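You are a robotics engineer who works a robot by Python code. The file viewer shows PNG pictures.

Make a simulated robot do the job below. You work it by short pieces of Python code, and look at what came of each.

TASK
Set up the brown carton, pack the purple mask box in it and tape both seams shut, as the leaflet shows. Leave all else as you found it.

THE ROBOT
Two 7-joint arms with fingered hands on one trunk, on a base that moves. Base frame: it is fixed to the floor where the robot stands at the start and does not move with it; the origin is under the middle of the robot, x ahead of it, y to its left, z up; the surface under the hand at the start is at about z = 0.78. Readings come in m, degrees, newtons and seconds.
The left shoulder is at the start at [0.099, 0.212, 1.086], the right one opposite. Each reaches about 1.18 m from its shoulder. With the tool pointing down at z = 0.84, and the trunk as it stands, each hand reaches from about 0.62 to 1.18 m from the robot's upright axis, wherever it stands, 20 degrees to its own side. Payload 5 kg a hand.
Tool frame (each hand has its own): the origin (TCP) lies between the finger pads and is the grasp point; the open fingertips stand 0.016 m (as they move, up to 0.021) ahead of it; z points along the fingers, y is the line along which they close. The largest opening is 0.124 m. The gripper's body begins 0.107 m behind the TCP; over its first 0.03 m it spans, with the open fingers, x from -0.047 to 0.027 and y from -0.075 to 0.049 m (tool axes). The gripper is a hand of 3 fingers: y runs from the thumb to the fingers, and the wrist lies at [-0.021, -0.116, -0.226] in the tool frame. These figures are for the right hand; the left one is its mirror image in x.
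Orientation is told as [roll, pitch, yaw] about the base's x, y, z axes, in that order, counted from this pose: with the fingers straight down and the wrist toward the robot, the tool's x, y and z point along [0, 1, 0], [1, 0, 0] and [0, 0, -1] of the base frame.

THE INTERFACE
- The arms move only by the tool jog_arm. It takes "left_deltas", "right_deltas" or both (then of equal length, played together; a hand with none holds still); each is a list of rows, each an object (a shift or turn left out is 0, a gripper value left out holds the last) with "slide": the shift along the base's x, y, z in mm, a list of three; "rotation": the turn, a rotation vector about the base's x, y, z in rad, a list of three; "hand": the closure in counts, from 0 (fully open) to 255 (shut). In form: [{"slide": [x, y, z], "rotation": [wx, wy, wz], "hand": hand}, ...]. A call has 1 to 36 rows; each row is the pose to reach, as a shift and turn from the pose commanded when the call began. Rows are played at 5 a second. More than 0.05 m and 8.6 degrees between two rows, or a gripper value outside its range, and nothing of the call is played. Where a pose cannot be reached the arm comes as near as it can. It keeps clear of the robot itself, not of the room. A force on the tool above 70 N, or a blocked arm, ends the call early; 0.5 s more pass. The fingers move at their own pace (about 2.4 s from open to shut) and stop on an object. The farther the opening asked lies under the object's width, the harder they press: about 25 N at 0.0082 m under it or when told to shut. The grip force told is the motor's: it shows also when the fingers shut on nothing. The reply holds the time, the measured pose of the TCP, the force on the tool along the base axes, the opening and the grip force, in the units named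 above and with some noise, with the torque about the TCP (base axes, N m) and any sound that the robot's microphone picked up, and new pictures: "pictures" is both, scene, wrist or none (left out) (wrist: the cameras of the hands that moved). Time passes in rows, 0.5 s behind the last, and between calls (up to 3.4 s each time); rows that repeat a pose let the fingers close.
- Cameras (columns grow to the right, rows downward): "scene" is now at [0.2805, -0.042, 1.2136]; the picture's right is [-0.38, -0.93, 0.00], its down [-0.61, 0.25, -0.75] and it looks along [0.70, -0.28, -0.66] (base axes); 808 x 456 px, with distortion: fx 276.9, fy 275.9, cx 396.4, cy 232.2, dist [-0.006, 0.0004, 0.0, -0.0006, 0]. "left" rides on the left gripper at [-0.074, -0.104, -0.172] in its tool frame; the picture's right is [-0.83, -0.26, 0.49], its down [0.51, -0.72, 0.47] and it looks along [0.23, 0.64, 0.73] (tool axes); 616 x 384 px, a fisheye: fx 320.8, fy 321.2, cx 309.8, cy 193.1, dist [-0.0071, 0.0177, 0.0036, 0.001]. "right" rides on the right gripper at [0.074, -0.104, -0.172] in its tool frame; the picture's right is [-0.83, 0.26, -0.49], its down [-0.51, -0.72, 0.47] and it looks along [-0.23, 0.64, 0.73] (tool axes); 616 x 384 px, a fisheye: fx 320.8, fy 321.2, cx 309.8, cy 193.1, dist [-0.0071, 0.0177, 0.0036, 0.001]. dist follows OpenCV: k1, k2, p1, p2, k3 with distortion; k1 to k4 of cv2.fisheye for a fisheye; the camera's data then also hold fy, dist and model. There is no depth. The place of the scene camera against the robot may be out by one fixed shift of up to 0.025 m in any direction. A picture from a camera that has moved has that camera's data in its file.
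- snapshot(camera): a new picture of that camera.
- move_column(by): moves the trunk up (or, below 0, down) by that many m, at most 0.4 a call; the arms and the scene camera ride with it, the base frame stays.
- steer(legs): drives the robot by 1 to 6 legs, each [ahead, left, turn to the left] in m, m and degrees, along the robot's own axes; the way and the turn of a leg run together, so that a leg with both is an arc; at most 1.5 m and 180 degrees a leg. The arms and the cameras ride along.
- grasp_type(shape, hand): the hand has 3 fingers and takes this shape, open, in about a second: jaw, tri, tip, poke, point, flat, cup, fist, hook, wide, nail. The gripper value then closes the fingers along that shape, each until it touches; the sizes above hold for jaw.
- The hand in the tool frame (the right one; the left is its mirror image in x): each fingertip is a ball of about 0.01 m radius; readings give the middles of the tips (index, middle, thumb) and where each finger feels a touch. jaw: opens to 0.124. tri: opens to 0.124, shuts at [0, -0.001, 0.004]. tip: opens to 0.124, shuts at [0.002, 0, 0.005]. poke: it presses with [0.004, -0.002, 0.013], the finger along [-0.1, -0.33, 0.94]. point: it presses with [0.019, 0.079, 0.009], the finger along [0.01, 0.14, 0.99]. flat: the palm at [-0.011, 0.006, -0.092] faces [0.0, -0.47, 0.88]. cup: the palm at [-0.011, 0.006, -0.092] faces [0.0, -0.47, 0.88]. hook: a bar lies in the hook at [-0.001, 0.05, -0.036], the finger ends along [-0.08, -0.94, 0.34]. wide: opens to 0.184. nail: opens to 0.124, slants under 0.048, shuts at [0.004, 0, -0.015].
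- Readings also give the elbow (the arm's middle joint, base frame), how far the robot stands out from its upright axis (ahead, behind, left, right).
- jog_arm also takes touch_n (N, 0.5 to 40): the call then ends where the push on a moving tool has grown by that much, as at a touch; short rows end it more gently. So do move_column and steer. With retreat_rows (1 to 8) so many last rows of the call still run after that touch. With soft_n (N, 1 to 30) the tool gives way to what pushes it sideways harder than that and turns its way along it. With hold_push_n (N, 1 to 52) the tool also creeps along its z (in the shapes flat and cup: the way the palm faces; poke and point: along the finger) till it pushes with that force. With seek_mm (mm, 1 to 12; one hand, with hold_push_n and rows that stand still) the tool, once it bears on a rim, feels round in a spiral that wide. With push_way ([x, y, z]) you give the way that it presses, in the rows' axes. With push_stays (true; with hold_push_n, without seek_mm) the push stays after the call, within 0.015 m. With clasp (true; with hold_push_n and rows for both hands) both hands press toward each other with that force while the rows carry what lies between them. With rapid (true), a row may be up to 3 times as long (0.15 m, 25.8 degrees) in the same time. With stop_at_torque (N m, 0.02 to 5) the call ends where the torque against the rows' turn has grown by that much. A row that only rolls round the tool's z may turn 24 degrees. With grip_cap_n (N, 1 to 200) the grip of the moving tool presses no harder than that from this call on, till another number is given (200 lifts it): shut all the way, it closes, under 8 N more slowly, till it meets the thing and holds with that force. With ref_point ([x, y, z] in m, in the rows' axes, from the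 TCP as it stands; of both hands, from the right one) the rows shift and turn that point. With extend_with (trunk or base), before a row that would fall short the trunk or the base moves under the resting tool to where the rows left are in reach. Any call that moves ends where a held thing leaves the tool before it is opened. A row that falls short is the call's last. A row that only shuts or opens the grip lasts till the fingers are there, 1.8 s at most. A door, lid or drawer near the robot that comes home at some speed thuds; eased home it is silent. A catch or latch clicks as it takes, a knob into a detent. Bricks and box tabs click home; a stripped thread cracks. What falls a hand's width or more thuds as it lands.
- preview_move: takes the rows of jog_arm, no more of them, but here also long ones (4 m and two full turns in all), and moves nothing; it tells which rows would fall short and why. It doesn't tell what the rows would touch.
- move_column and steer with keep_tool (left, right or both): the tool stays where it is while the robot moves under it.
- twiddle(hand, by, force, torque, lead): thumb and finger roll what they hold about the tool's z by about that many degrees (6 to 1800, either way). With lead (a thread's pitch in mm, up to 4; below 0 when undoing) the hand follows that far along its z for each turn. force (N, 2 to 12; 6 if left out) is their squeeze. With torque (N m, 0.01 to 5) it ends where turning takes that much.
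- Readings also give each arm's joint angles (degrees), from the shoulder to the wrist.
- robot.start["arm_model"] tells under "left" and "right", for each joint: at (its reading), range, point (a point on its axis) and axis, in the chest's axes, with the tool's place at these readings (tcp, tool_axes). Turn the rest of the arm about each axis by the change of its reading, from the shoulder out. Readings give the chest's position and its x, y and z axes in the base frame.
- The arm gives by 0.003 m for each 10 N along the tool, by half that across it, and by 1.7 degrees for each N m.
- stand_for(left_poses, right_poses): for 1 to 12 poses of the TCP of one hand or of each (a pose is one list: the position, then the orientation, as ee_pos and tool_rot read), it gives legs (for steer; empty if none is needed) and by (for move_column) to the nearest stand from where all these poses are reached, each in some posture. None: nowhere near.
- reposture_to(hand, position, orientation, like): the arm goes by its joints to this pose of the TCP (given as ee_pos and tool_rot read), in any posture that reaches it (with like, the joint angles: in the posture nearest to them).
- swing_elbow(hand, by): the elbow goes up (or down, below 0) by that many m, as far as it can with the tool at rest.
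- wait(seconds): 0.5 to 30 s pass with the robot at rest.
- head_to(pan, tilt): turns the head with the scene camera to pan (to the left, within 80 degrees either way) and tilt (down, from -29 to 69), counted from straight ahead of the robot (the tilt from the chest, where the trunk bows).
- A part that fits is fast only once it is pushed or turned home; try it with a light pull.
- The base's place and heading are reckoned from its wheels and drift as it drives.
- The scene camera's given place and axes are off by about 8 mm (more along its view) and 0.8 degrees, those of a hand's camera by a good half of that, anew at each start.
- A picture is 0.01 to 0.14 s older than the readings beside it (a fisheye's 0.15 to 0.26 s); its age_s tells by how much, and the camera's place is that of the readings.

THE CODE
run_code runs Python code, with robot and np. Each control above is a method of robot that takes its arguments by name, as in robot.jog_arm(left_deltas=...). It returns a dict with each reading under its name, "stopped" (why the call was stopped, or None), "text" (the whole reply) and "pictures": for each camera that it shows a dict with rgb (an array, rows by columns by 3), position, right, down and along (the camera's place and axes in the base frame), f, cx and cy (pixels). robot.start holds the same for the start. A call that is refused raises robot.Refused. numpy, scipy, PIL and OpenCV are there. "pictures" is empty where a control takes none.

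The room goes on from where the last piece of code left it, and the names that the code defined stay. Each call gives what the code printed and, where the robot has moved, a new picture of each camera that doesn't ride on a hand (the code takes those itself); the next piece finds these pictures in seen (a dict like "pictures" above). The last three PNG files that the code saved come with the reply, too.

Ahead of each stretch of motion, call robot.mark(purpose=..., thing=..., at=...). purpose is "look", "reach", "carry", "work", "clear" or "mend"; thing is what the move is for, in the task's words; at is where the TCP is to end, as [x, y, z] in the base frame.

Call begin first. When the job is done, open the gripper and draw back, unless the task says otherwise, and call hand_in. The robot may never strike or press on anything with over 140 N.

Request:
begin()

```text
The code runs in /workdir/runs/start0.
clock: 0.0
left_ee_pos: [0.6248, 0.1273, 0.9566]
left_tool_rot: [0.0, 0.0, 0.0]
left_ft_force: [-0.1, -0.7, -0.4]
left_ft_torque: [-0.01, 0.0, 0.01]
left_finger_gap: 0.1238
left_gripper_force: 0.1
left_shape: jaw
left_fingertips: [[-0.009, 0.0708, 0.0036], [0.0156, 0.0703, 0.0054], [0.0006, -0.0719, 0.0017]]
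left_joint angles: [97.0, 40.1, -41.3, 134.2, 51.6, -115.2, 63.7]
left_elbow: [0.4434, 0.5043, 0.9251]
right_ee_pos: [0.6275, -0.4245, 0.9494]
right_tool_rot: [0.1, 0.0, -0.1]
right_ft_force: [-0.2, -1.0, 0.3]
right_ft_torque: [-0.02, -0.02, -0.01]
right_finger_gap: 0.1236
right_gripper_force: 0.0
right_shape: jaw
right_fingertips: [[0.0086, 0.0711, 0.0042], [-0.0157, 0.0714, 0.0053], [-0.0009, -0.0724, 0.0016]]
right_joint angles: [35.4, 123.6, -7.1, 126.1, 84.7, -35.5, 48.7]
right_elbow: [0.1376, -0.6136, 1.3482]
trunk travel left (down, up): [-0.275, 0.288]
robot x, y, heading: [-0.0026, 0.0001, -0.0]
stands out: [0.722, 0.297, 0.595, 0.708]
chest position: [0.0832, 0.0002, 1.0981]
chest axes: [[0.8074, 0.0, -0.59], [0.0, 1.0, 0.0], [0.59, 0.0, 0.8074]]
head pan, tilt: [-22.2, 41.1]
at 0 s; pictures: scene
```

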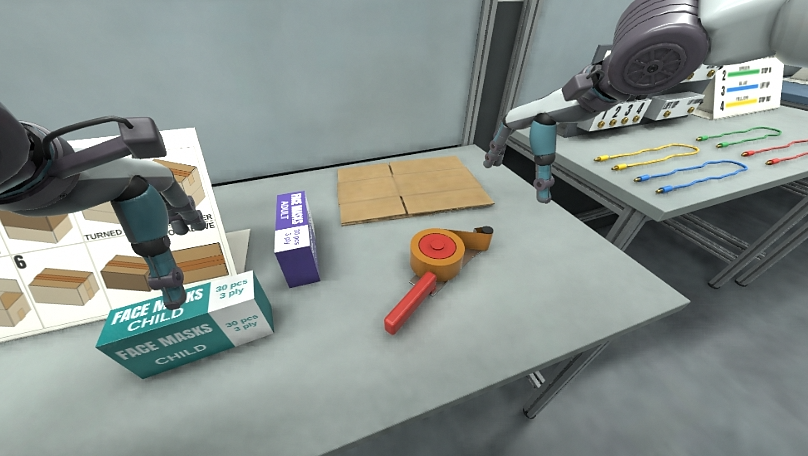

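```python
import numpy as np, cv2
from PIL import Image
print(robot.start.keys())
print(robot.start['arm_model'])
def save(p,name,scale=2):
    im=Image.fromarray(p['rgb'])
    if scale!=1: im=im.resize((int(im.width*scale),int(im.height*scale)),Image.LANCZOS)
    im.save(name)
r=robot.snapshot(camera='scene'); print(r['text']); 
S0=r['pictures']['scene']; print({k:v for k,v in S0.items() if k!='rgb'})
save(S0,'s0.png')
r=robot.snapshot(camera='left'); L0=r['pictures']['left']; save(L0,'l0.png'); print({k:v for k,v in L0.items() if k!='rgb'})
r=robot.snapshot(camera='right'); R0=r['pictures']['right']; save(R0,'r0.png')
```

```text
dict_keys(['stopped', 'text', 'clock', 'left_ee_pos', 'left_tool_rot', 'left_ft_force', 'left_ft_torque', 'left_finger_gap', 'left_gripper_force', 'left_shape', 'left_fingertips', 'left_joint angles', 'left_elbow', 'right_ee_pos', 'right_tool_rot', 'right_ft_force', 'right_ft_torque', 'right_finger_gap', 'right_gripper_force', 'right_shape', 'right_fingertips', 'right_joint angles', 'right_elbow', 'trunk travel left (down, up)', 'robot x, y, heading', 'stands out', 'chest position', 'chest axes', 'head pan, tilt', 'pictures', 'arm_model'])
{'left': {'at': [96.96, 40.15, -41.32, 134.16, 51.63, -115.17, 63.68], 'range': [[-66.0, 170.0], [-23.0, 147.0], [-147.0, 147.0], [2.0, 144.0], [-164.0, 164.0], [-115.0, 115.0], [-172.0, 172.0]], 'point': [[0.02, 0.1279, 0.0], [0.02, 0.2117, 0.0], [0.1289, 0.3043, 0.0133], [0.3949, 0.5021, 0.0729], [0.3816, 0.3914, 0.1669], [0.2943, 0.1478, 0.3193], [0.347, 0.1478, 0.3033]], 'axis': [[0.0, -1.0, 0.0], [-0.1211, 0.0, 0.9926], [-0.7588, -0.6448, -0.0926], [0.5607, -0.5741, -0.5967], [0.2907, 0.8112, -0.5073], [-0.2597, -0.4434, -0.8579], [-0.9571, 0.0, 0.2898]], 'slides': [False, False, False, False, False, False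, False], 'tcp': [0.5209, 0.1264, 0.2055], 'tool_axes': [[0.0, 1.0, -0.0001], [0.8074, 0.0, 0.59], [0.59, -0.0001, -0.8074]]}, 'right': {'at': [35.38, 123.57, -7.11, 126.11, 84.71, -35.46, 48.74], 'range': [[-66.0, 170.0], [-23.0, 147.0], [-147.0, 147.0], [2.0, 144.0], [-164.0, 164.0], [-115.0, 115.0], [-172.0, 172.0]], 'point': [[0.02, -0.128, 0.0], [0.02, -0.2117, 0.0], [-0.026, -0.3313, 0.0647], [-0.102, -0.6128, 0.2333], [0.033, -0.5769, 0.2752], [0.3004, -0.446, 0.3144], [0.353, -0.446, 0.2985]], 'axis': [[0.0, -1.0, 0.0], [-0.8153, 0.0, -0.579], [-0.3202, -0.8332, 0.4508], [-0.3778, 0.5487, 0.7458], [0.8906, 0.4357, 0.1306], [0.2174, -0.6599, 0.7192], [0.9572, -0.0002, -0.2895]], 'slides': [False, False, False, False, False, False, False], 'tcp': [0.527, -0.4247, 0.2007], 'tool_axes': [[0.0003, 1.0, 0.0004], [0.8073, -0.0005, 0.5902], [0.5902, 0.0001, -0.8073]]}}
taken
{'position': array([ 0.2805, -0.042 ,  1.2136]), 'right': array([-0.3784, -0.9257,  0.    ]), 'down': array([-0.609 ,  0.2489, -0.7531]), 'along': array([ 0.6971, -0.285 , -0.6579]), 'f': 276.9, 'cx': 396.4, 'cy': 232.2, 'fy': 275.9, 'dist': array([-0.006 ,  0.0004,  0.    , -0.0006,  0.    ]), 'model': 'radial', 'age_s': 0.019}
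{'position': array([0.5194, 0.0526, 1.1292]), 'right': array([-0.2622, -0.8302, -0.4919]), 'down': array([-0.7224,  0.5068, -0.4704]), 'along': array([ 0.6399,  0.232 , -0.7326]), 'f': 320.8, 'cx': 309.8, 'cy': 193.1, 'fy': 321.2, 'dist': array([-0.0071,  0.0177,  0.0036,  0.001 ]), 'model': 'fisheye', 'age_s': 0.212}
at 0 s; pictures: s0.png, l0.png, r0.png
```

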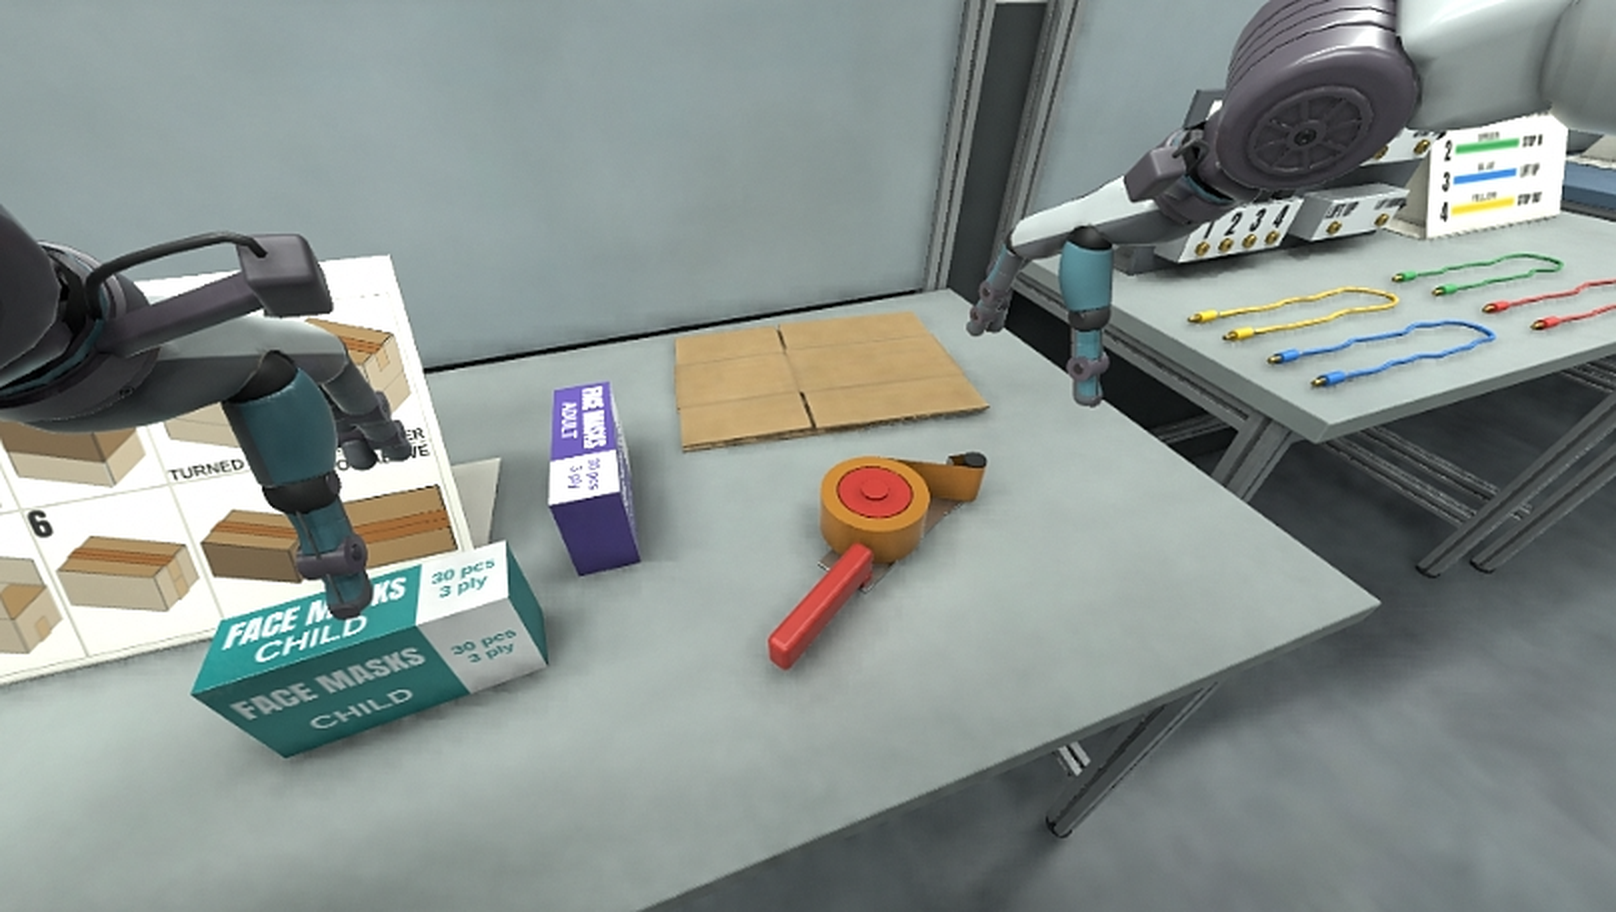

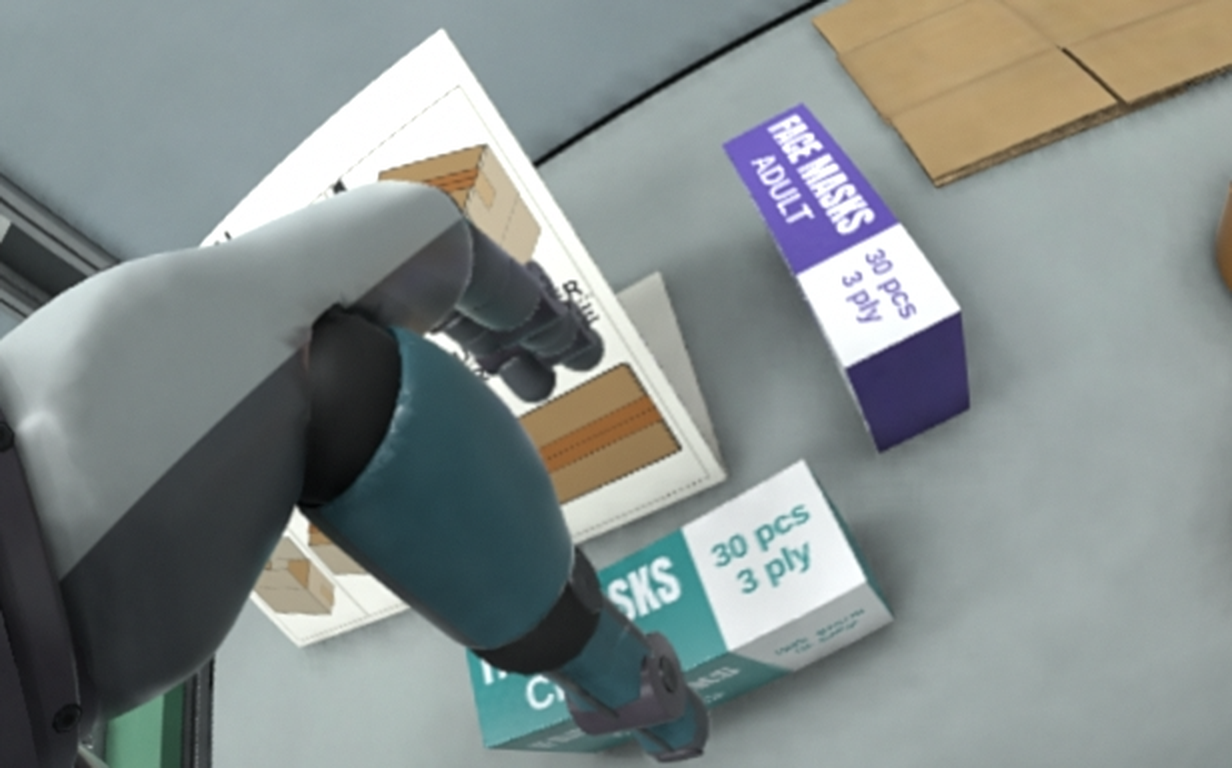

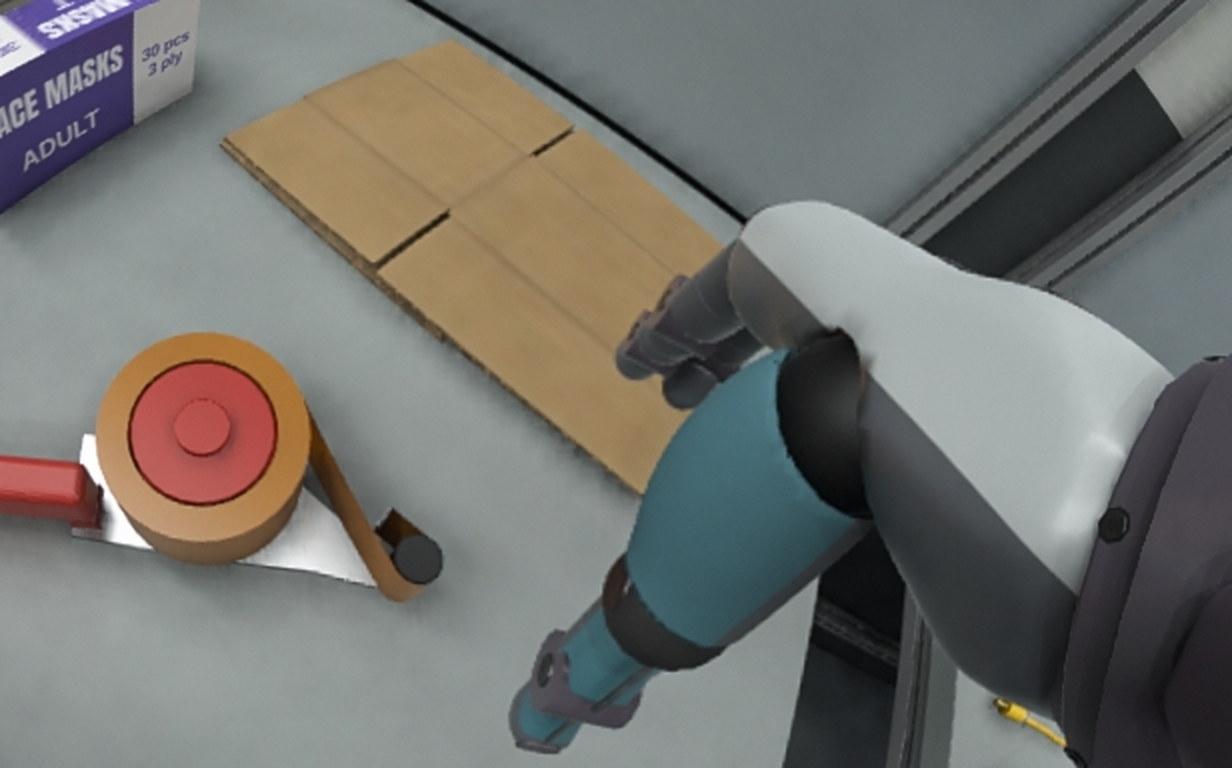

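```python
from scipy.spatial.transform import Rotation as Rot
np.set_printoptions(precision=4,suppress=True,linewidth=150)
def Kof(p): return np.array([[p['f'],0,p['cx']],[0,p['fy'],p['cy']],[0,0,1.]])
def camR(p): return np.array([p['right'],p['down'],p['along']]).T
def ray(p,u,v):
    pts=np.array([[[u,v]]],float)
    if p['model']=='fisheye': n=cv2.fisheye.undistortPoints(pts,Kof(p),np.array(p['dist'],float))
    else: n=cv2.undistortPoints(pts,Kof(p),np.array(p['dist'],float))
    d=camR(p)@np.array([n[0,0,0],n[0,0,1],1.]); return d/np.linalg.norm(d)
def onz(p,u,v,z=0.78,s=1):
    u=(u+0.5)/s-0.5; v=(v+0.5)/s-0.5
    d=ray(p,u,v); o=np.array(p['position']); return o+d*(z-o[2])/d[2]
def proj(p,X):
    X=np.atleast_2d(np.array(X,float)); c=(X-p['position'])@camR(p)
    if p['model']=='fisheye':
        r=np.hypot(c[:,0],c[:,1]); th=np.arctan2(r,c[:,2]); k=p['dist']
        td=th*(1+k[0]*th**2+k[1]*th**4+k[2]*th**6+k[3]*th**8)
        return np.c_[p['f']*td*c[:,0]/r+p['cx'],p['fy']*td*c[:,1]/r+p['cy']]
    return cv2.projectPoints(c.reshape(-1,1,3),np.zeros(3),np.zeros(3),Kof(p),np.array(p['dist'],float))[0].reshape(-1,2)
def tri(obs,s=1):
    A=np.zeros((3,3)); b=np.zeros(3); L=[]
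    for p,u,v in obs:
        d=ray(p,(u+0.5)/s-0.5,(v+0.5)/s-0.5); o=np.array(p['position']); M=np.eye(3)-np.outer(d,d); A+=M; b+=M@o; L.append((M,o))
    X=np.linalg.solve(A,b); return X,[round(float(np.linalg.norm(M@(X-o))),4) for M,o in L]
def crop(p,box,name,scale=4,grid=None):
    x0,y0,x1,y1=box
    im=Image.fromarray(p['rgb'][y0:y1,x0:x1]).resize((int((x1-x0)*scale),int((y1-y0)*scale)),Image.BICUBIC)
    if grid:
        from PIL import ImageDraw
        d=ImageDraw.Draw(im)
        for x in range((x0//grid+1)*grid,x1,grid):
            X=(x-x0+0.5)*scale; d.line([(X,0),(X,8)],fill=(255,0,0)); d.text((X+2,8),str(x),fill=(255,0,0))
            for y in range((y0//grid+1)*grid,y1,grid):
                Y=(y-y0+0.5)*scale; d.line([(X-2,Y),(X+2,Y)],fill=(0,0,255)); d.line([(X,Y-2),(X,Y+2)],fill=(0,0,255))
        for y in range((y0//grid+1)*grid,y1,grid):
            Y=(y-y0+0.5)*scale; d.line([(0,Y),(8,Y)],fill=(255,0,0)); d.text((10,Y-5),str(y),fill=(255,0,0))
    im.save(name)
for n,(u,v) in dict(c_nl=(683,449),c_nr=(988,407),c_fr=(913,312),c_fl=(676,337),slotN=(814,428),slotN2=(802,391),slotF=(779,326),slotF2=(785,347),
    tabNR=(1380,602),tabFR=(948,289),tabN=(640,911),tabF=(430,372),pur1=(579,574),pur2=(640,562),teal1=(287,757),teal2=(549,664),leaf=(476,548),leaf2=(0,683),leaf3=(500,458)).items():
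    print(n,onz(S0,u,v,0.78,2))
print(tri([(S0,683,446),(L0,936,182),(R0,222,141)],2))
print(tri([(S0,676,337),(L0,813,21),(R0,452,41)],2))
print(tri([(S0,814,426),(L0,1122,101),(R0,377,265)],2))
print(tri([(S0,802,391),(L0,1062,47),(R0,450,212)],2))
print('purple',tri([(S0,579,574),(L0,880,451)],2),tri([(S0,640,562),(L0,970,407)],2),tri([(S0,550,503),(L0,846,369)],2),tri([(S0,621,491),(L0,961,310)],2),tri([(S0,555,389),(L0,723,144)],2),tri([(S0,609,381),(L0,802,103)],2))
```

```text
c_nl [ 0.8189 -0.1155  0.78  ]
c_nr [ 0.7509 -0.5193  0.78  ]
c_fr [ 1.0377 -0.5774  0.78  ]
c_fl [ 1.1045 -0.1736  0.78  ]
slotN [ 0.797 -0.282  0.78 ]
slotN2 [ 0.882  -0.3011  0.78  ]
slotF [ 1.077  -0.3418  0.78  ]
slotF2 [ 1.0072 -0.325   0.78  ]
tabNR [ 0.3523 -0.6627  0.78  ]
tabFR [ 1.0964 -0.6896  0.78  ]
tabN [0.3857 0.0174 0.78  ]
tabF [1.1368 0.1877 0.78  ]
pur1 [0.6691 0.0239 0.78  ]
pur2 [ 0.6615 -0.0337  0.78  ]
teal1 [0.5756 0.2437 0.78  ]
teal2 [0.5808 0.0576 0.78  ]
leaf [0.7427 0.1173 0.78  ]
leaf2 [0.7333 0.4792 0.78  ]
leaf3 [0.8858 0.0934 0.78  ]
(array([ 0.8163, -0.1136,  0.791 ]), [0.0038, 0.0059, 0.0028])
(array([ 1.0862, -0.1681,  0.7938]), [0.0043, 0.0072, 0.0035])
(array([ 0.7828, -0.2725,  0.801 ]), [0.0047, 0.0046, 0.0015])
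(array([ 0.8605, -0.2884,  0.8013]), [0.0052, 0.006, 0.002])
purple (array([0.6855, 0.0264, 0.7619]), [0.0003, 0.0003]) (array([ 0.6771, -0.0347,  0.7637]), [0.0016, 0.0016]) (array([0.6864, 0.0266, 0.8628]), [0.0001, 0.0001]) (array([ 0.678 , -0.0357,  0.8645]), [0.0017, 0.0017]) (array([0.8923, 0.007 , 0.8594]), [0.0048, 0.0048]) (array([ 0.8742, -0.0534,  0.867 ]), [0.0052, 0.0052])
at 0 s; pictures: none, as the robot has not moved
```

```python
robot.mark(purpose='look',thing='leaflet',at=[0.625,0.127,0.957])
r=robot.head_to(pan=24,tilt=33); print(r['text'])
S1=r['pictures']['scene']; save(S1,'s1.png'); print({k:v for k,v in S1.items() if k!='rgb'})
```

```text
clock: 1.5
left_ee_pos: [0.6248, 0.1273, 0.9566]
left_tool_rot: [0.0, 0.0, 0.0]
left_ft_force: [-0.3, 0.2, 0.1]
left_ft_torque: [-0.02, 0.0, 0.01]
left_finger_gap: 0.1238
left_gripper_force: 0.0
left_shape: jaw
left_fingertips: [[-0.009, 0.0708, 0.0036], [0.0156, 0.0703, 0.0054], [0.0006, -0.0719, 0.0017]]
left_joint angles: [97.0, 40.1, -41.3, 134.2, 51.6, -115.2, 63.7]
left_elbow: [0.4434, 0.5043, 0.9251]
right_ee_pos: [0.6275, -0.4245, 0.9494]
right_tool_rot: [0.1, 0.0, -0.1]
right_ft_force: [-0.3, 0.5, -0.3]
right_ft_torque: [0.0, -0.04, -0.03]
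right_finger_gap: 0.1236
right_gripper_force: 0.1
right_shape: jaw
right_fingertips: [[0.0086, 0.0711, 0.0042], [-0.0157, 0.0714, 0.0053], [-0.0009, -0.0724, 0.0016]]
right_joint angles: [35.4, 123.6, -7.1, 126.1, 84.7, -35.5, 48.7]
right_elbow: [0.1376, -0.6136, 1.3482]
trunk travel left (down, up): [-0.275, 0.288]
robot x, y, heading: [-0.0026, 0.0001, -0.0]
stands out: [0.722, 0.297, 0.595, 0.708]
chest position: [0.0832, 0.0002, 1.0981]
chest axes: [[0.8074, 0.0, -0.59], [0.0, 1.0, 0.0], [0.59, 0.0, 0.8074]]
head pan, tilt: [23.9, 33.0]
{'position': array([0.2865, 0.0481, 1.23  ]), 'right': array([ 0.405 , -0.9143,  0.    ]), 'down': array([-0.4977, -0.2205, -0.8389]), 'along': array([ 0.767 ,  0.3397, -0.5444]), 'f': 276.9, 'cx': 396.4, 'cy': 232.2, 'fy': 275.9, 'dist': array([-0.006 ,  0.0004,  0.    , -0.0006,  0.    ]), 'model': 'radial', 'age_s': 0.032}
at 2 s; pictures: scene, s1.png
```

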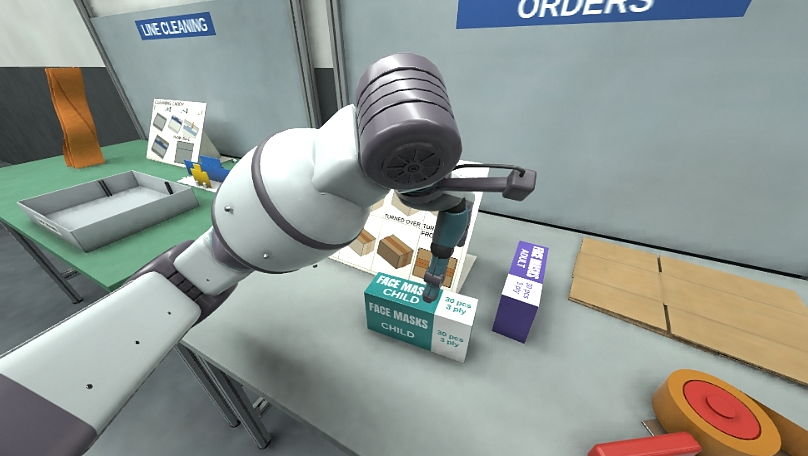

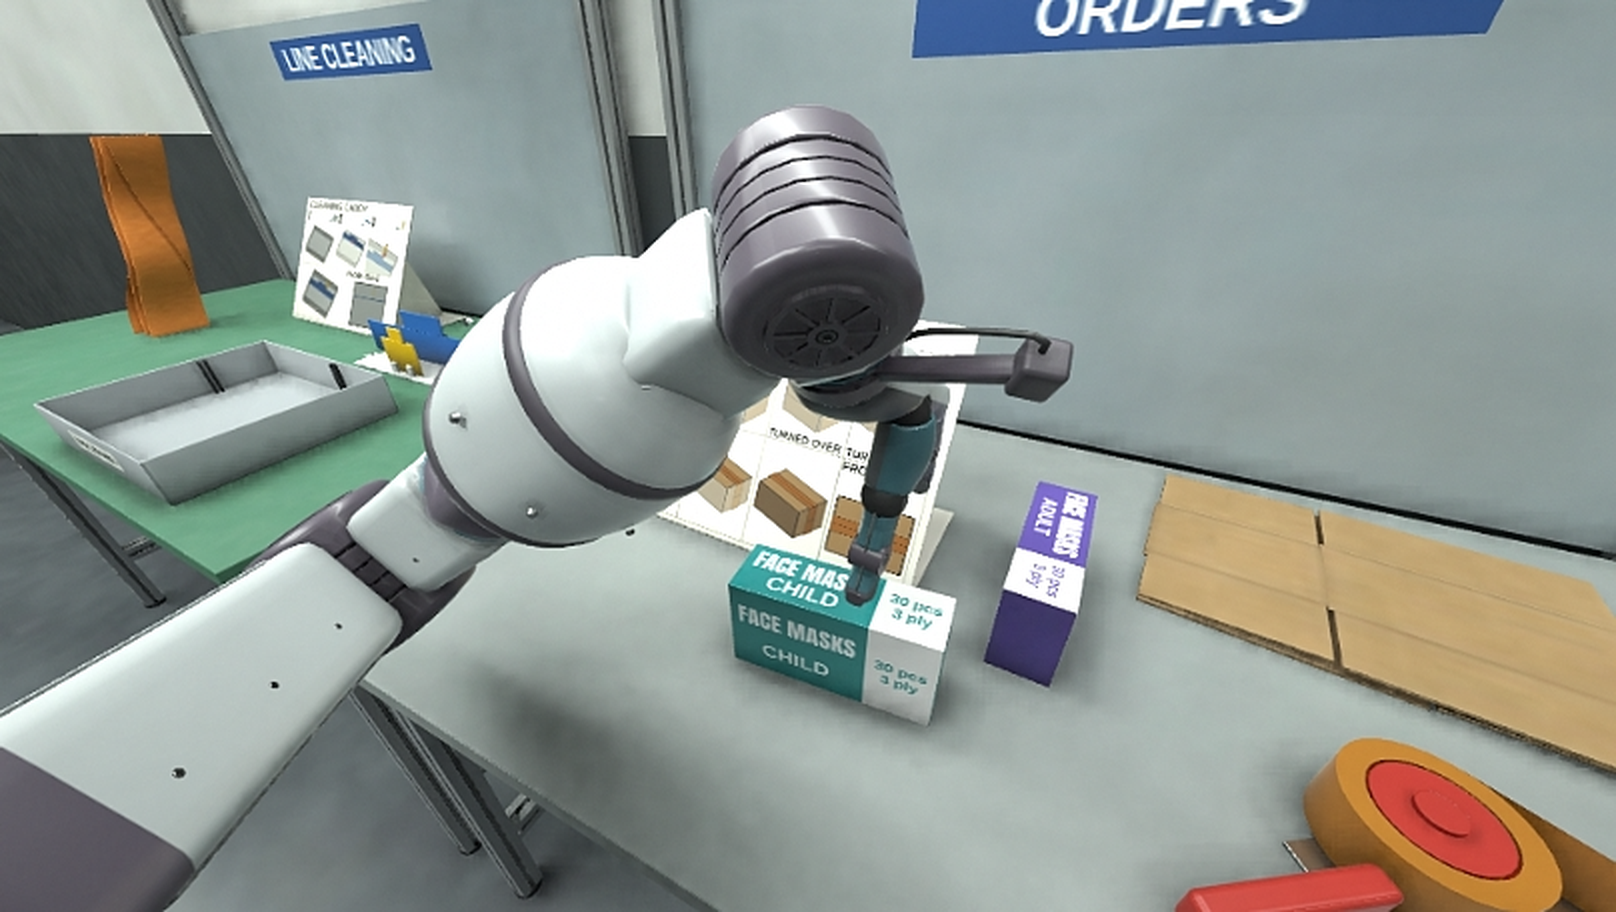

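```python
R0m=np.array([[0,1,0],[1,0,0],[0,0,-1.]]).T
def rpy2R(r): return Rot.from_euler('xyz',r,degrees=True).as_matrix()@R0m
def R2rpy(R): return Rot.from_matrix(R@R0m.T).as_euler('xyz',degrees=True)
last=r
CMD={h:(np.array(r[h+'_ee_pos']),rpy2R(r[h+'_tool_rot'])) for h in('left','right')}
def meas(h,r=None):
    r=r or last
    return np.array(r[h+'_ee_pos']),rpy2R(r[h+'_tool_rot'])
def sync(*hs):
    for h in hs or ('left','right'): CMD[h]=meas(h)
def brief(r,hs=('left','right')):
    print('t',r.get('clock'),'stopped:',r['stopped'])
    for h in hs:
        print(' ',h,r[h+'_ee_pos'],r[h+'_tool_rot'],'F',r[h+'_ft_force'],'T',r[h+'_ft_torque'],'gap',r[h+'_finger_gap'],'gf',r[h+'_gripper_force'],'q',r[h+'_joint angles'],'el',r[h+'_elbow'])
    known=('clock','left_ee','left_tool','left_ft','left_finger','left_grip','left_shape','left_joint','left_elbow','right_ee','right_tool','right_ft','right_finger','right_grip','right_shape','right_joint','right_elbow','trunk','robot x','stands','chest','head pan')
    for l in r['text'].split('\n'):
        if not l.startswith(known): print('  >',l)
def asR(o):
    o=np.array(o,float); return o if o.shape==(3,3) else rpy2R(o)
def path(start,wps,step=0.04,astep=7.5,n=None):
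    """wps: list of (pos,ori[,hand]); returns list of (pos,R,hand)"""
    out=[]; p0,Ra=start
    for i,w in enumerate(wps):
        p1=p0 if w[0] is None else np.array(w[0],float); Rb=Ra if w[1] is None else asR(w[1]); g=w[2] if len(w)>2 else None
        rv=Rot.from_matrix(Rb@Ra.T).as_rotvec()
        k=max(1,int(np.ceil(max(np.linalg.norm(p1-p0)/step,np.degrees(np.linalg.norm(rv))/astep)-1e-9)))
        if len(w)>3 and w[3]: k=max(k,w[3])
        for j in range(1,k+1):
            s=j/k; out.append((p0+(p1-p0)*s,Rot.from_rotvec(rv*s).as_matrix()@Ra,g))
        p0,Ra=p1,Rb
    return out
def rows(h,poses):
    p0,Ra=CMD[h]; o=[]
    for p,R,g in poses:
        d={'slide':[float(x) for x in (p-p0)*1000],'rotation':[float(x) for x in Rot.from_matrix(R@Ra.T).as_rotvec()]}
        if g is not None: d['hand']=int(g)
        o.append(d)
    return o
def stretch(P,start,n):
    if len(P)==n: return P
    Q=[(start[0],start[1],None)]+P; o=[]
    for j in range(1,n+1):
        t=j*len(P)/n; i=min(int(np.ceil(t-1e-9)),len(P)); s=t-(i-1)
        a,b=Q[i-1],Q[i]; rv=Rot.from_matrix(b[1]@a[1].T).as_rotvec()
        o.append((a[0]+(b[0]-a[0])*s,Rot.from_rotvec(rv*s).as_matrix()@a[1],b[2]))
    return o
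def play(PL=None,PR=None,quiet=False,**kw):
    global last
    n=max(len(PL or []),len(PR or [])); P={}
    if PL: P['left']=stretch(PL,CMD['left'],n)
    if PR: P['right']=stretch(PR,CMD['right'],n)
    i=0
    while i<n:
        a={h+'_deltas':rows(h,P[h][i:i+36]) for h in P}
        k=dict(kw)
        if i+36<n: k.pop('pictures',None)
        r=robot.jog_arm(**a,**k); last=r
        for h in P: CMD[h]=P[h][min(i+36,n)-1][:2]
        if r['stopped'] or any(x in kw for x in('hold_push_n','soft_n')): 
            sync(*P.keys())
            if r['stopped']: break
        i+=36
    if not quiet: brief(r,tuple(P.keys()))
    return r
def go(L=None,R=None,step=0.04,astep=7.5,**kw):
    return play(path(CMD['left'],L,step,astep) if L else None,path(CMD['right'],R,step,astep) if R else None,**kw)
def prev(L=None,R=None,step=0.06,astep=12):
    PL=path(CMD['left'],L,step,astep) if L else None; PR=path(CMD['right'],R,step,astep) if R else None
    n=max(len(PL or []),len(PR or [])); a={}
    n=min(n,36)
    if PL: a['left_deltas']=rows('left',stretch(PL,CMD['left'],n))
    if PR: a['right_deltas']=rows('right',stretch(PR,CMD['right'],n))
    r=robot.preview_move(**a); print(r['text']); return r
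def snap(c,name=None,s=2):
    p=robot.snapshot(camera=c)['pictures'][c]
    if name: save(p,name,s)
    return p
_=prev(L=[([0.60,0.46,1.0],[0,-20,0])])
```

```text
every row is in reach
left fingertips at the last pose, as now bent (base frame): [[0.668, 0.45, 1.021], [0.668, 0.475, 1.02], [0.533, 0.459, 0.974]]
at 2 s; pictures: scene
```

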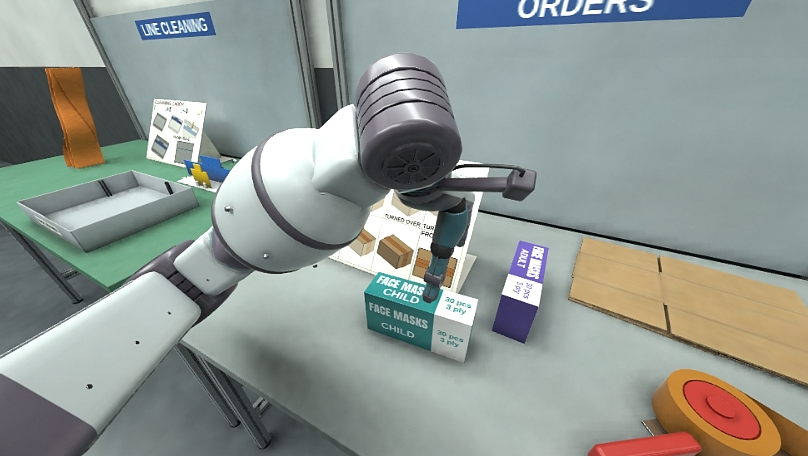

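```python
robot.mark(purpose='look',thing='leaflet',at=[0.60,0.47,1.0])
r=go(L=[([0.60,0.47,1.0],[0,-20,0])])
S2=snap('scene'); L2=snap('left','l2.png',2.5)
crop(S2,(300,130,520,310),'s2c.png',6)
```

```text
t 3.9 stopped: None
  left [0.6003, 0.4714, 0.9971] [-0.3, -20.0, 0.3] F [0.5, 0.8, -0.1] T [-0.03, -0.01, 0.0] gap 0.1237 gf 0.0 q [87.0, 109.6, -46.2, 133.5, 64.2, -39.3, 48.7] el [0.0085, 0.6705, 1.1909]
  > left joints allow a turn about the tool's z of: [210.0, -80.0]
at 4 s; pictures: scene, l2.png, s2c.png
```

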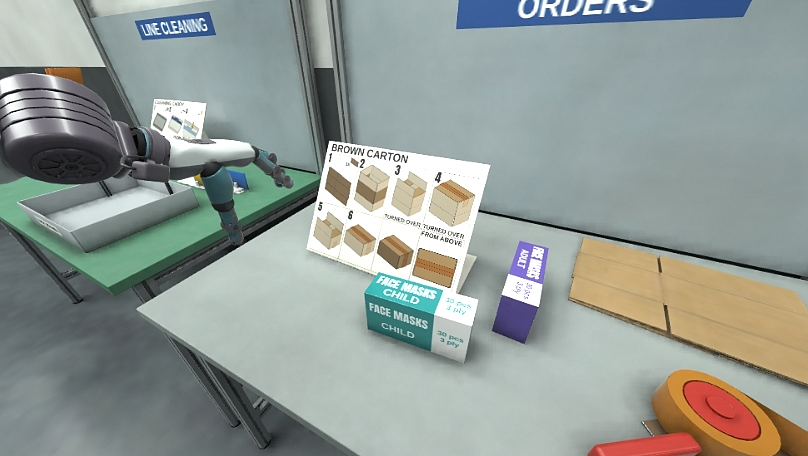

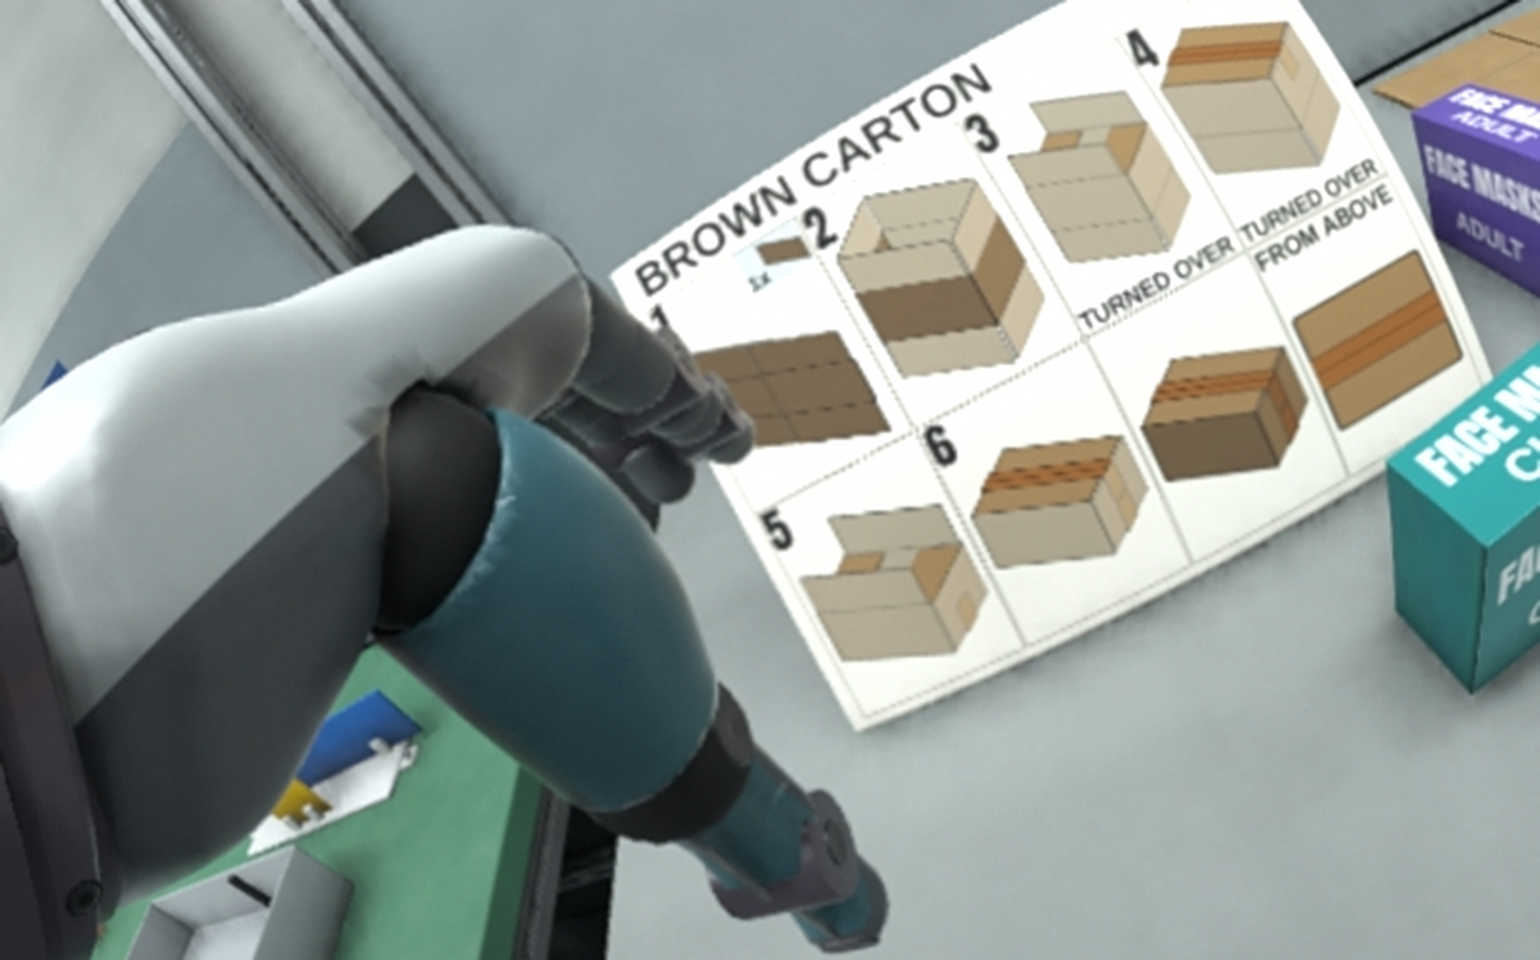

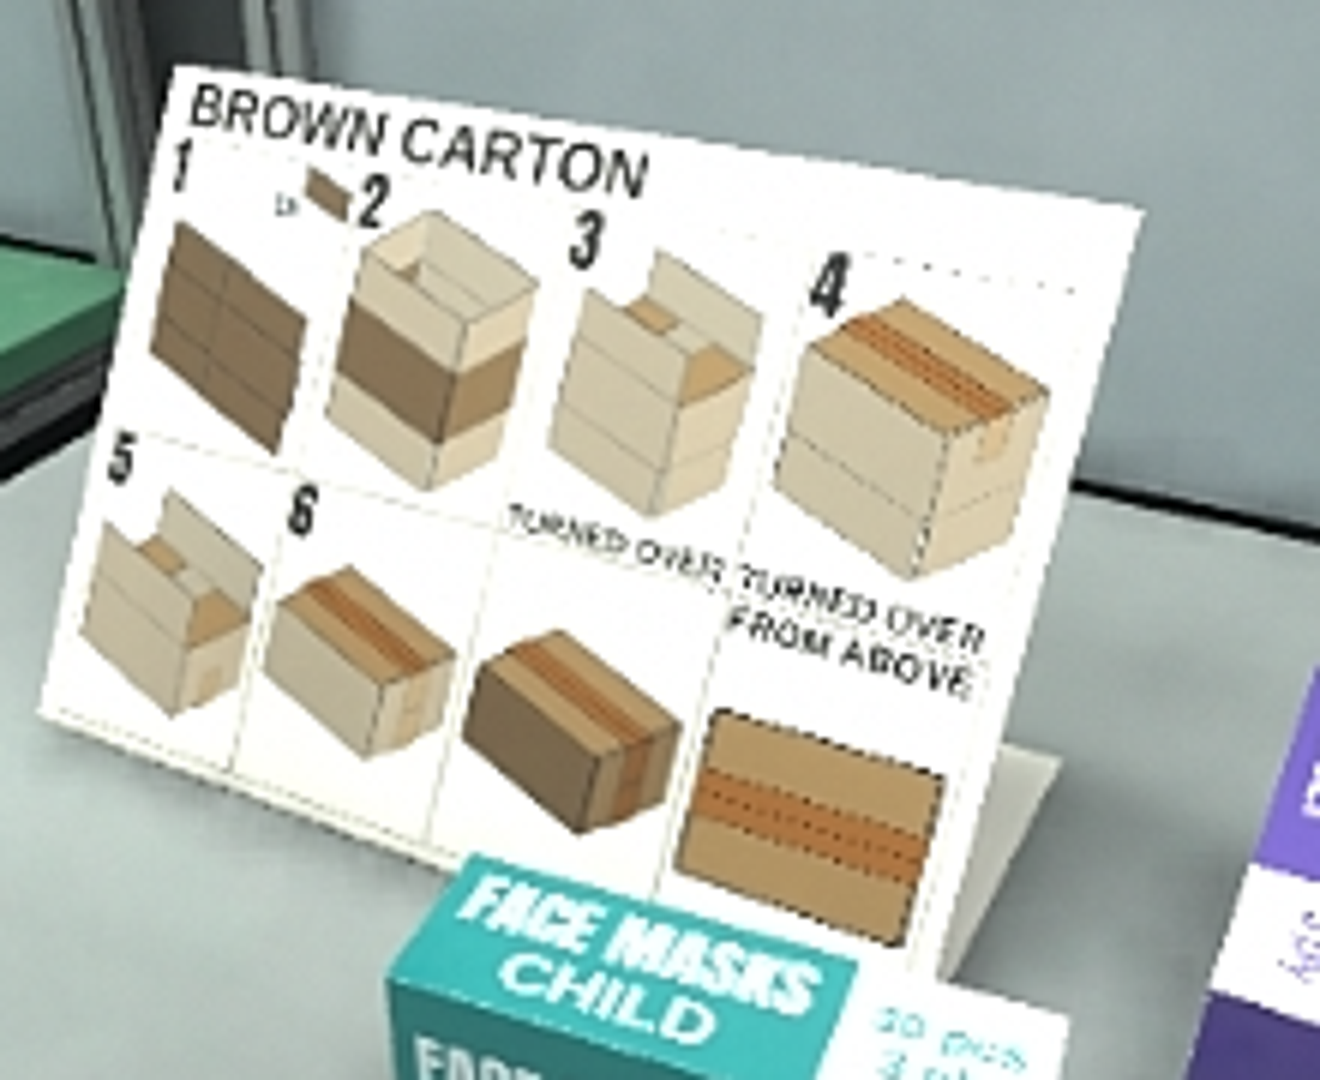

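```python
def avg(c,n=6):
    ps=[snap(c) for _ in range(n)]; p=dict(ps[-1]); p['rgb']=np.mean([q['rgb'].astype(float) for q in ps],0).round().astype(np.uint8); return p
S2=avg('scene'); L2=avg('left')
def rectify(p,O,ax,ay,w,h,res=0.0003,name=None):
    xs=np.arange(0,w,res); ys=np.arange(0,h,res); X,Y=np.meshgrid(xs,ys)
    P=np.array(O)+X.reshape(-1,1)*np.array(ax)+Y.reshape(-1,1)*np.array(ay)
    c=(P-p['position'])@camR(p); k=p['dist']
    if p['model']=='fisheye': uv=proj(p,P)
    else:
        x=c[:,0]/c[:,2]; y=c[:,1]/c[:,2]; r2=x*x+y*y; f=1+k[0]*r2+k[1]*r2**2
        uv=np.c_[p['f']*(x*f+2*k[2]*x*y+k[3]*(r2+2*x*x))+p['cx'],p['fy']*(y*f+k[2]*(r2+2*y*y)+2*k[3]*x*y)+p['cy']]
    im=cv2.remap(p['rgb'],uv[:,0].reshape(X.shape).astype(np.float32),uv[:,1].reshape(X.shape).astype(np.float32),cv2.INTER_CUBIC)
    if name: Image.fromarray(im).save(name)
    return im
def t2(a,b): return tri([(S2,a[0]/6+300-0.42,a[1]/6+130-0.42),(L2,b[0]/2.5-0.3,b[1]/2.5-0.3)])
TL=t2((176,65),(608,276)); BL=t2((38,715),(858,732)); P4=t2((903,298),(1181,29)); P5=t2((945,775),(1417,250)); print(TL,BL,P4,P5)
TL,BL,P4,P5=[x[0] for x in (TL,BL,P4,P5)]
ay=(BL-TL)/np.linalg.norm(BL-TL); ax=P5-TL; ax-=ay*(ax@ay); ax/=np.linalg.norm(ax); print(ax,ay)
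rectify(L2,TL-0.01*ax-0.01*ay,ax,ay,0.42,0.31,0.0003,'lf1.png'); rectify(S2,TL-0.01*ax-0.01*ay,ax,ay,0.42,0.31,0.0003,'lf2.png');
```

```text
(array([0.9077, 0.5237, 1.0403]), [0.0074, 0.0074]) (array([0.7688, 0.545 , 0.7591]), [0.002, 0.002]) (array([0.8501, 0.1711, 1.0054]), [0.0041, 0.0041]) (array([0.7633, 0.1177, 0.8633]), [0.0013, 0.0013])
[-0.138  -0.9904 -0.007 ] [-0.4418  0.0679 -0.8945]
at 4 s; pictures: lf1.png, lf2.png
```

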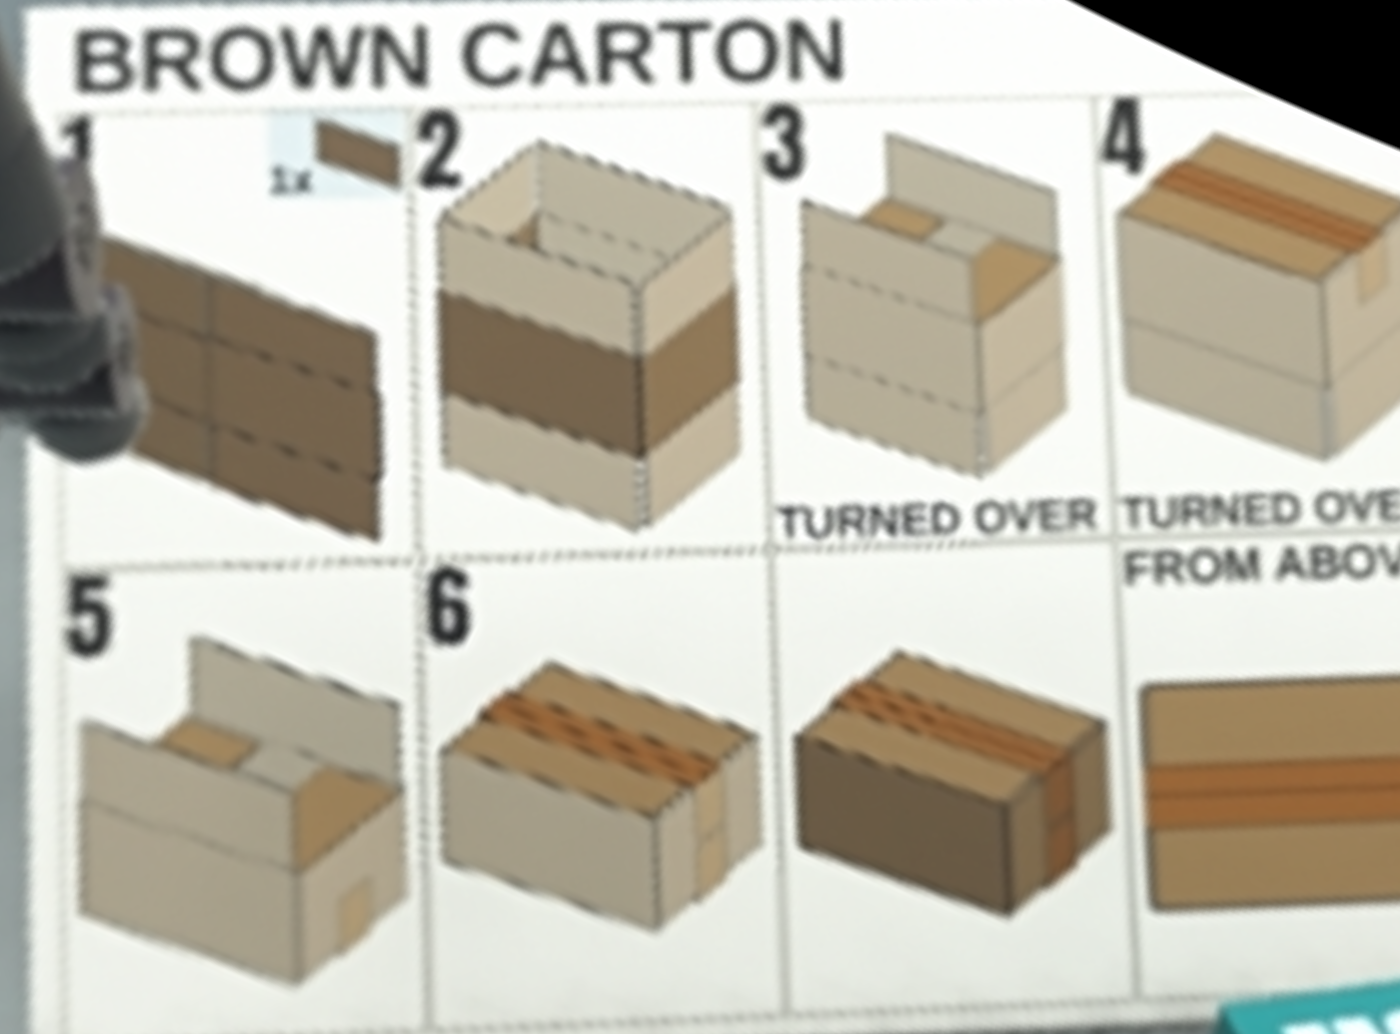

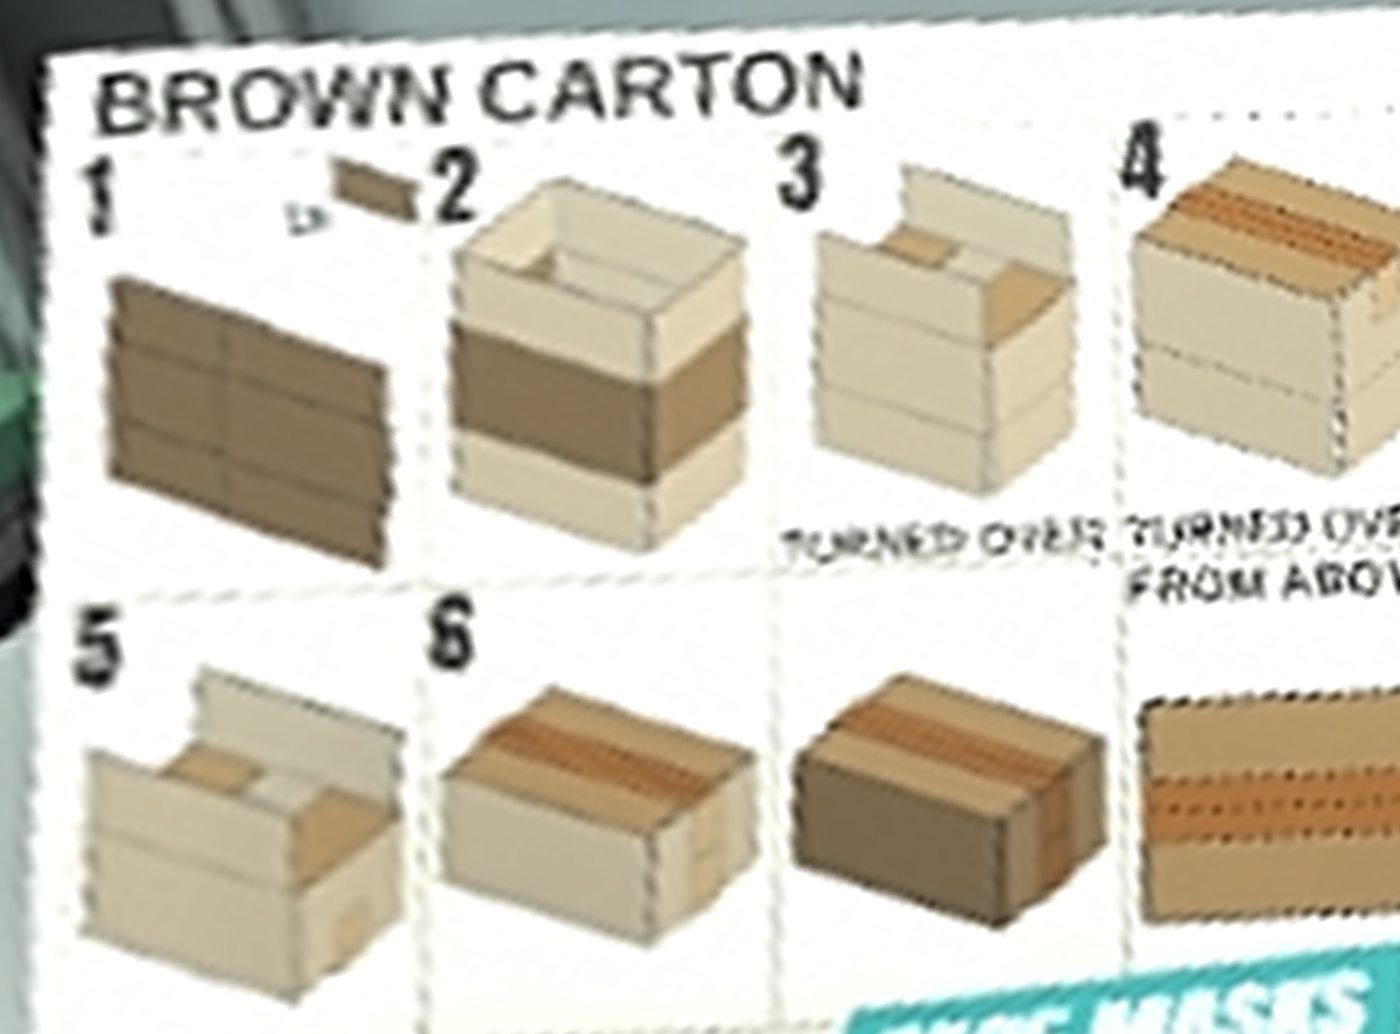

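```python
R0=avg('right',8)
crop(R0,(0,150,240,320),'g1.png',6,20)
crop(S0,(370,210,510,345),'g2.png',8,20)
crop(R0,(100,10,380,260),'c1.png',5,20)
```

```text
at 4 s; pictures: g1.png, g2.png, c1.png
```

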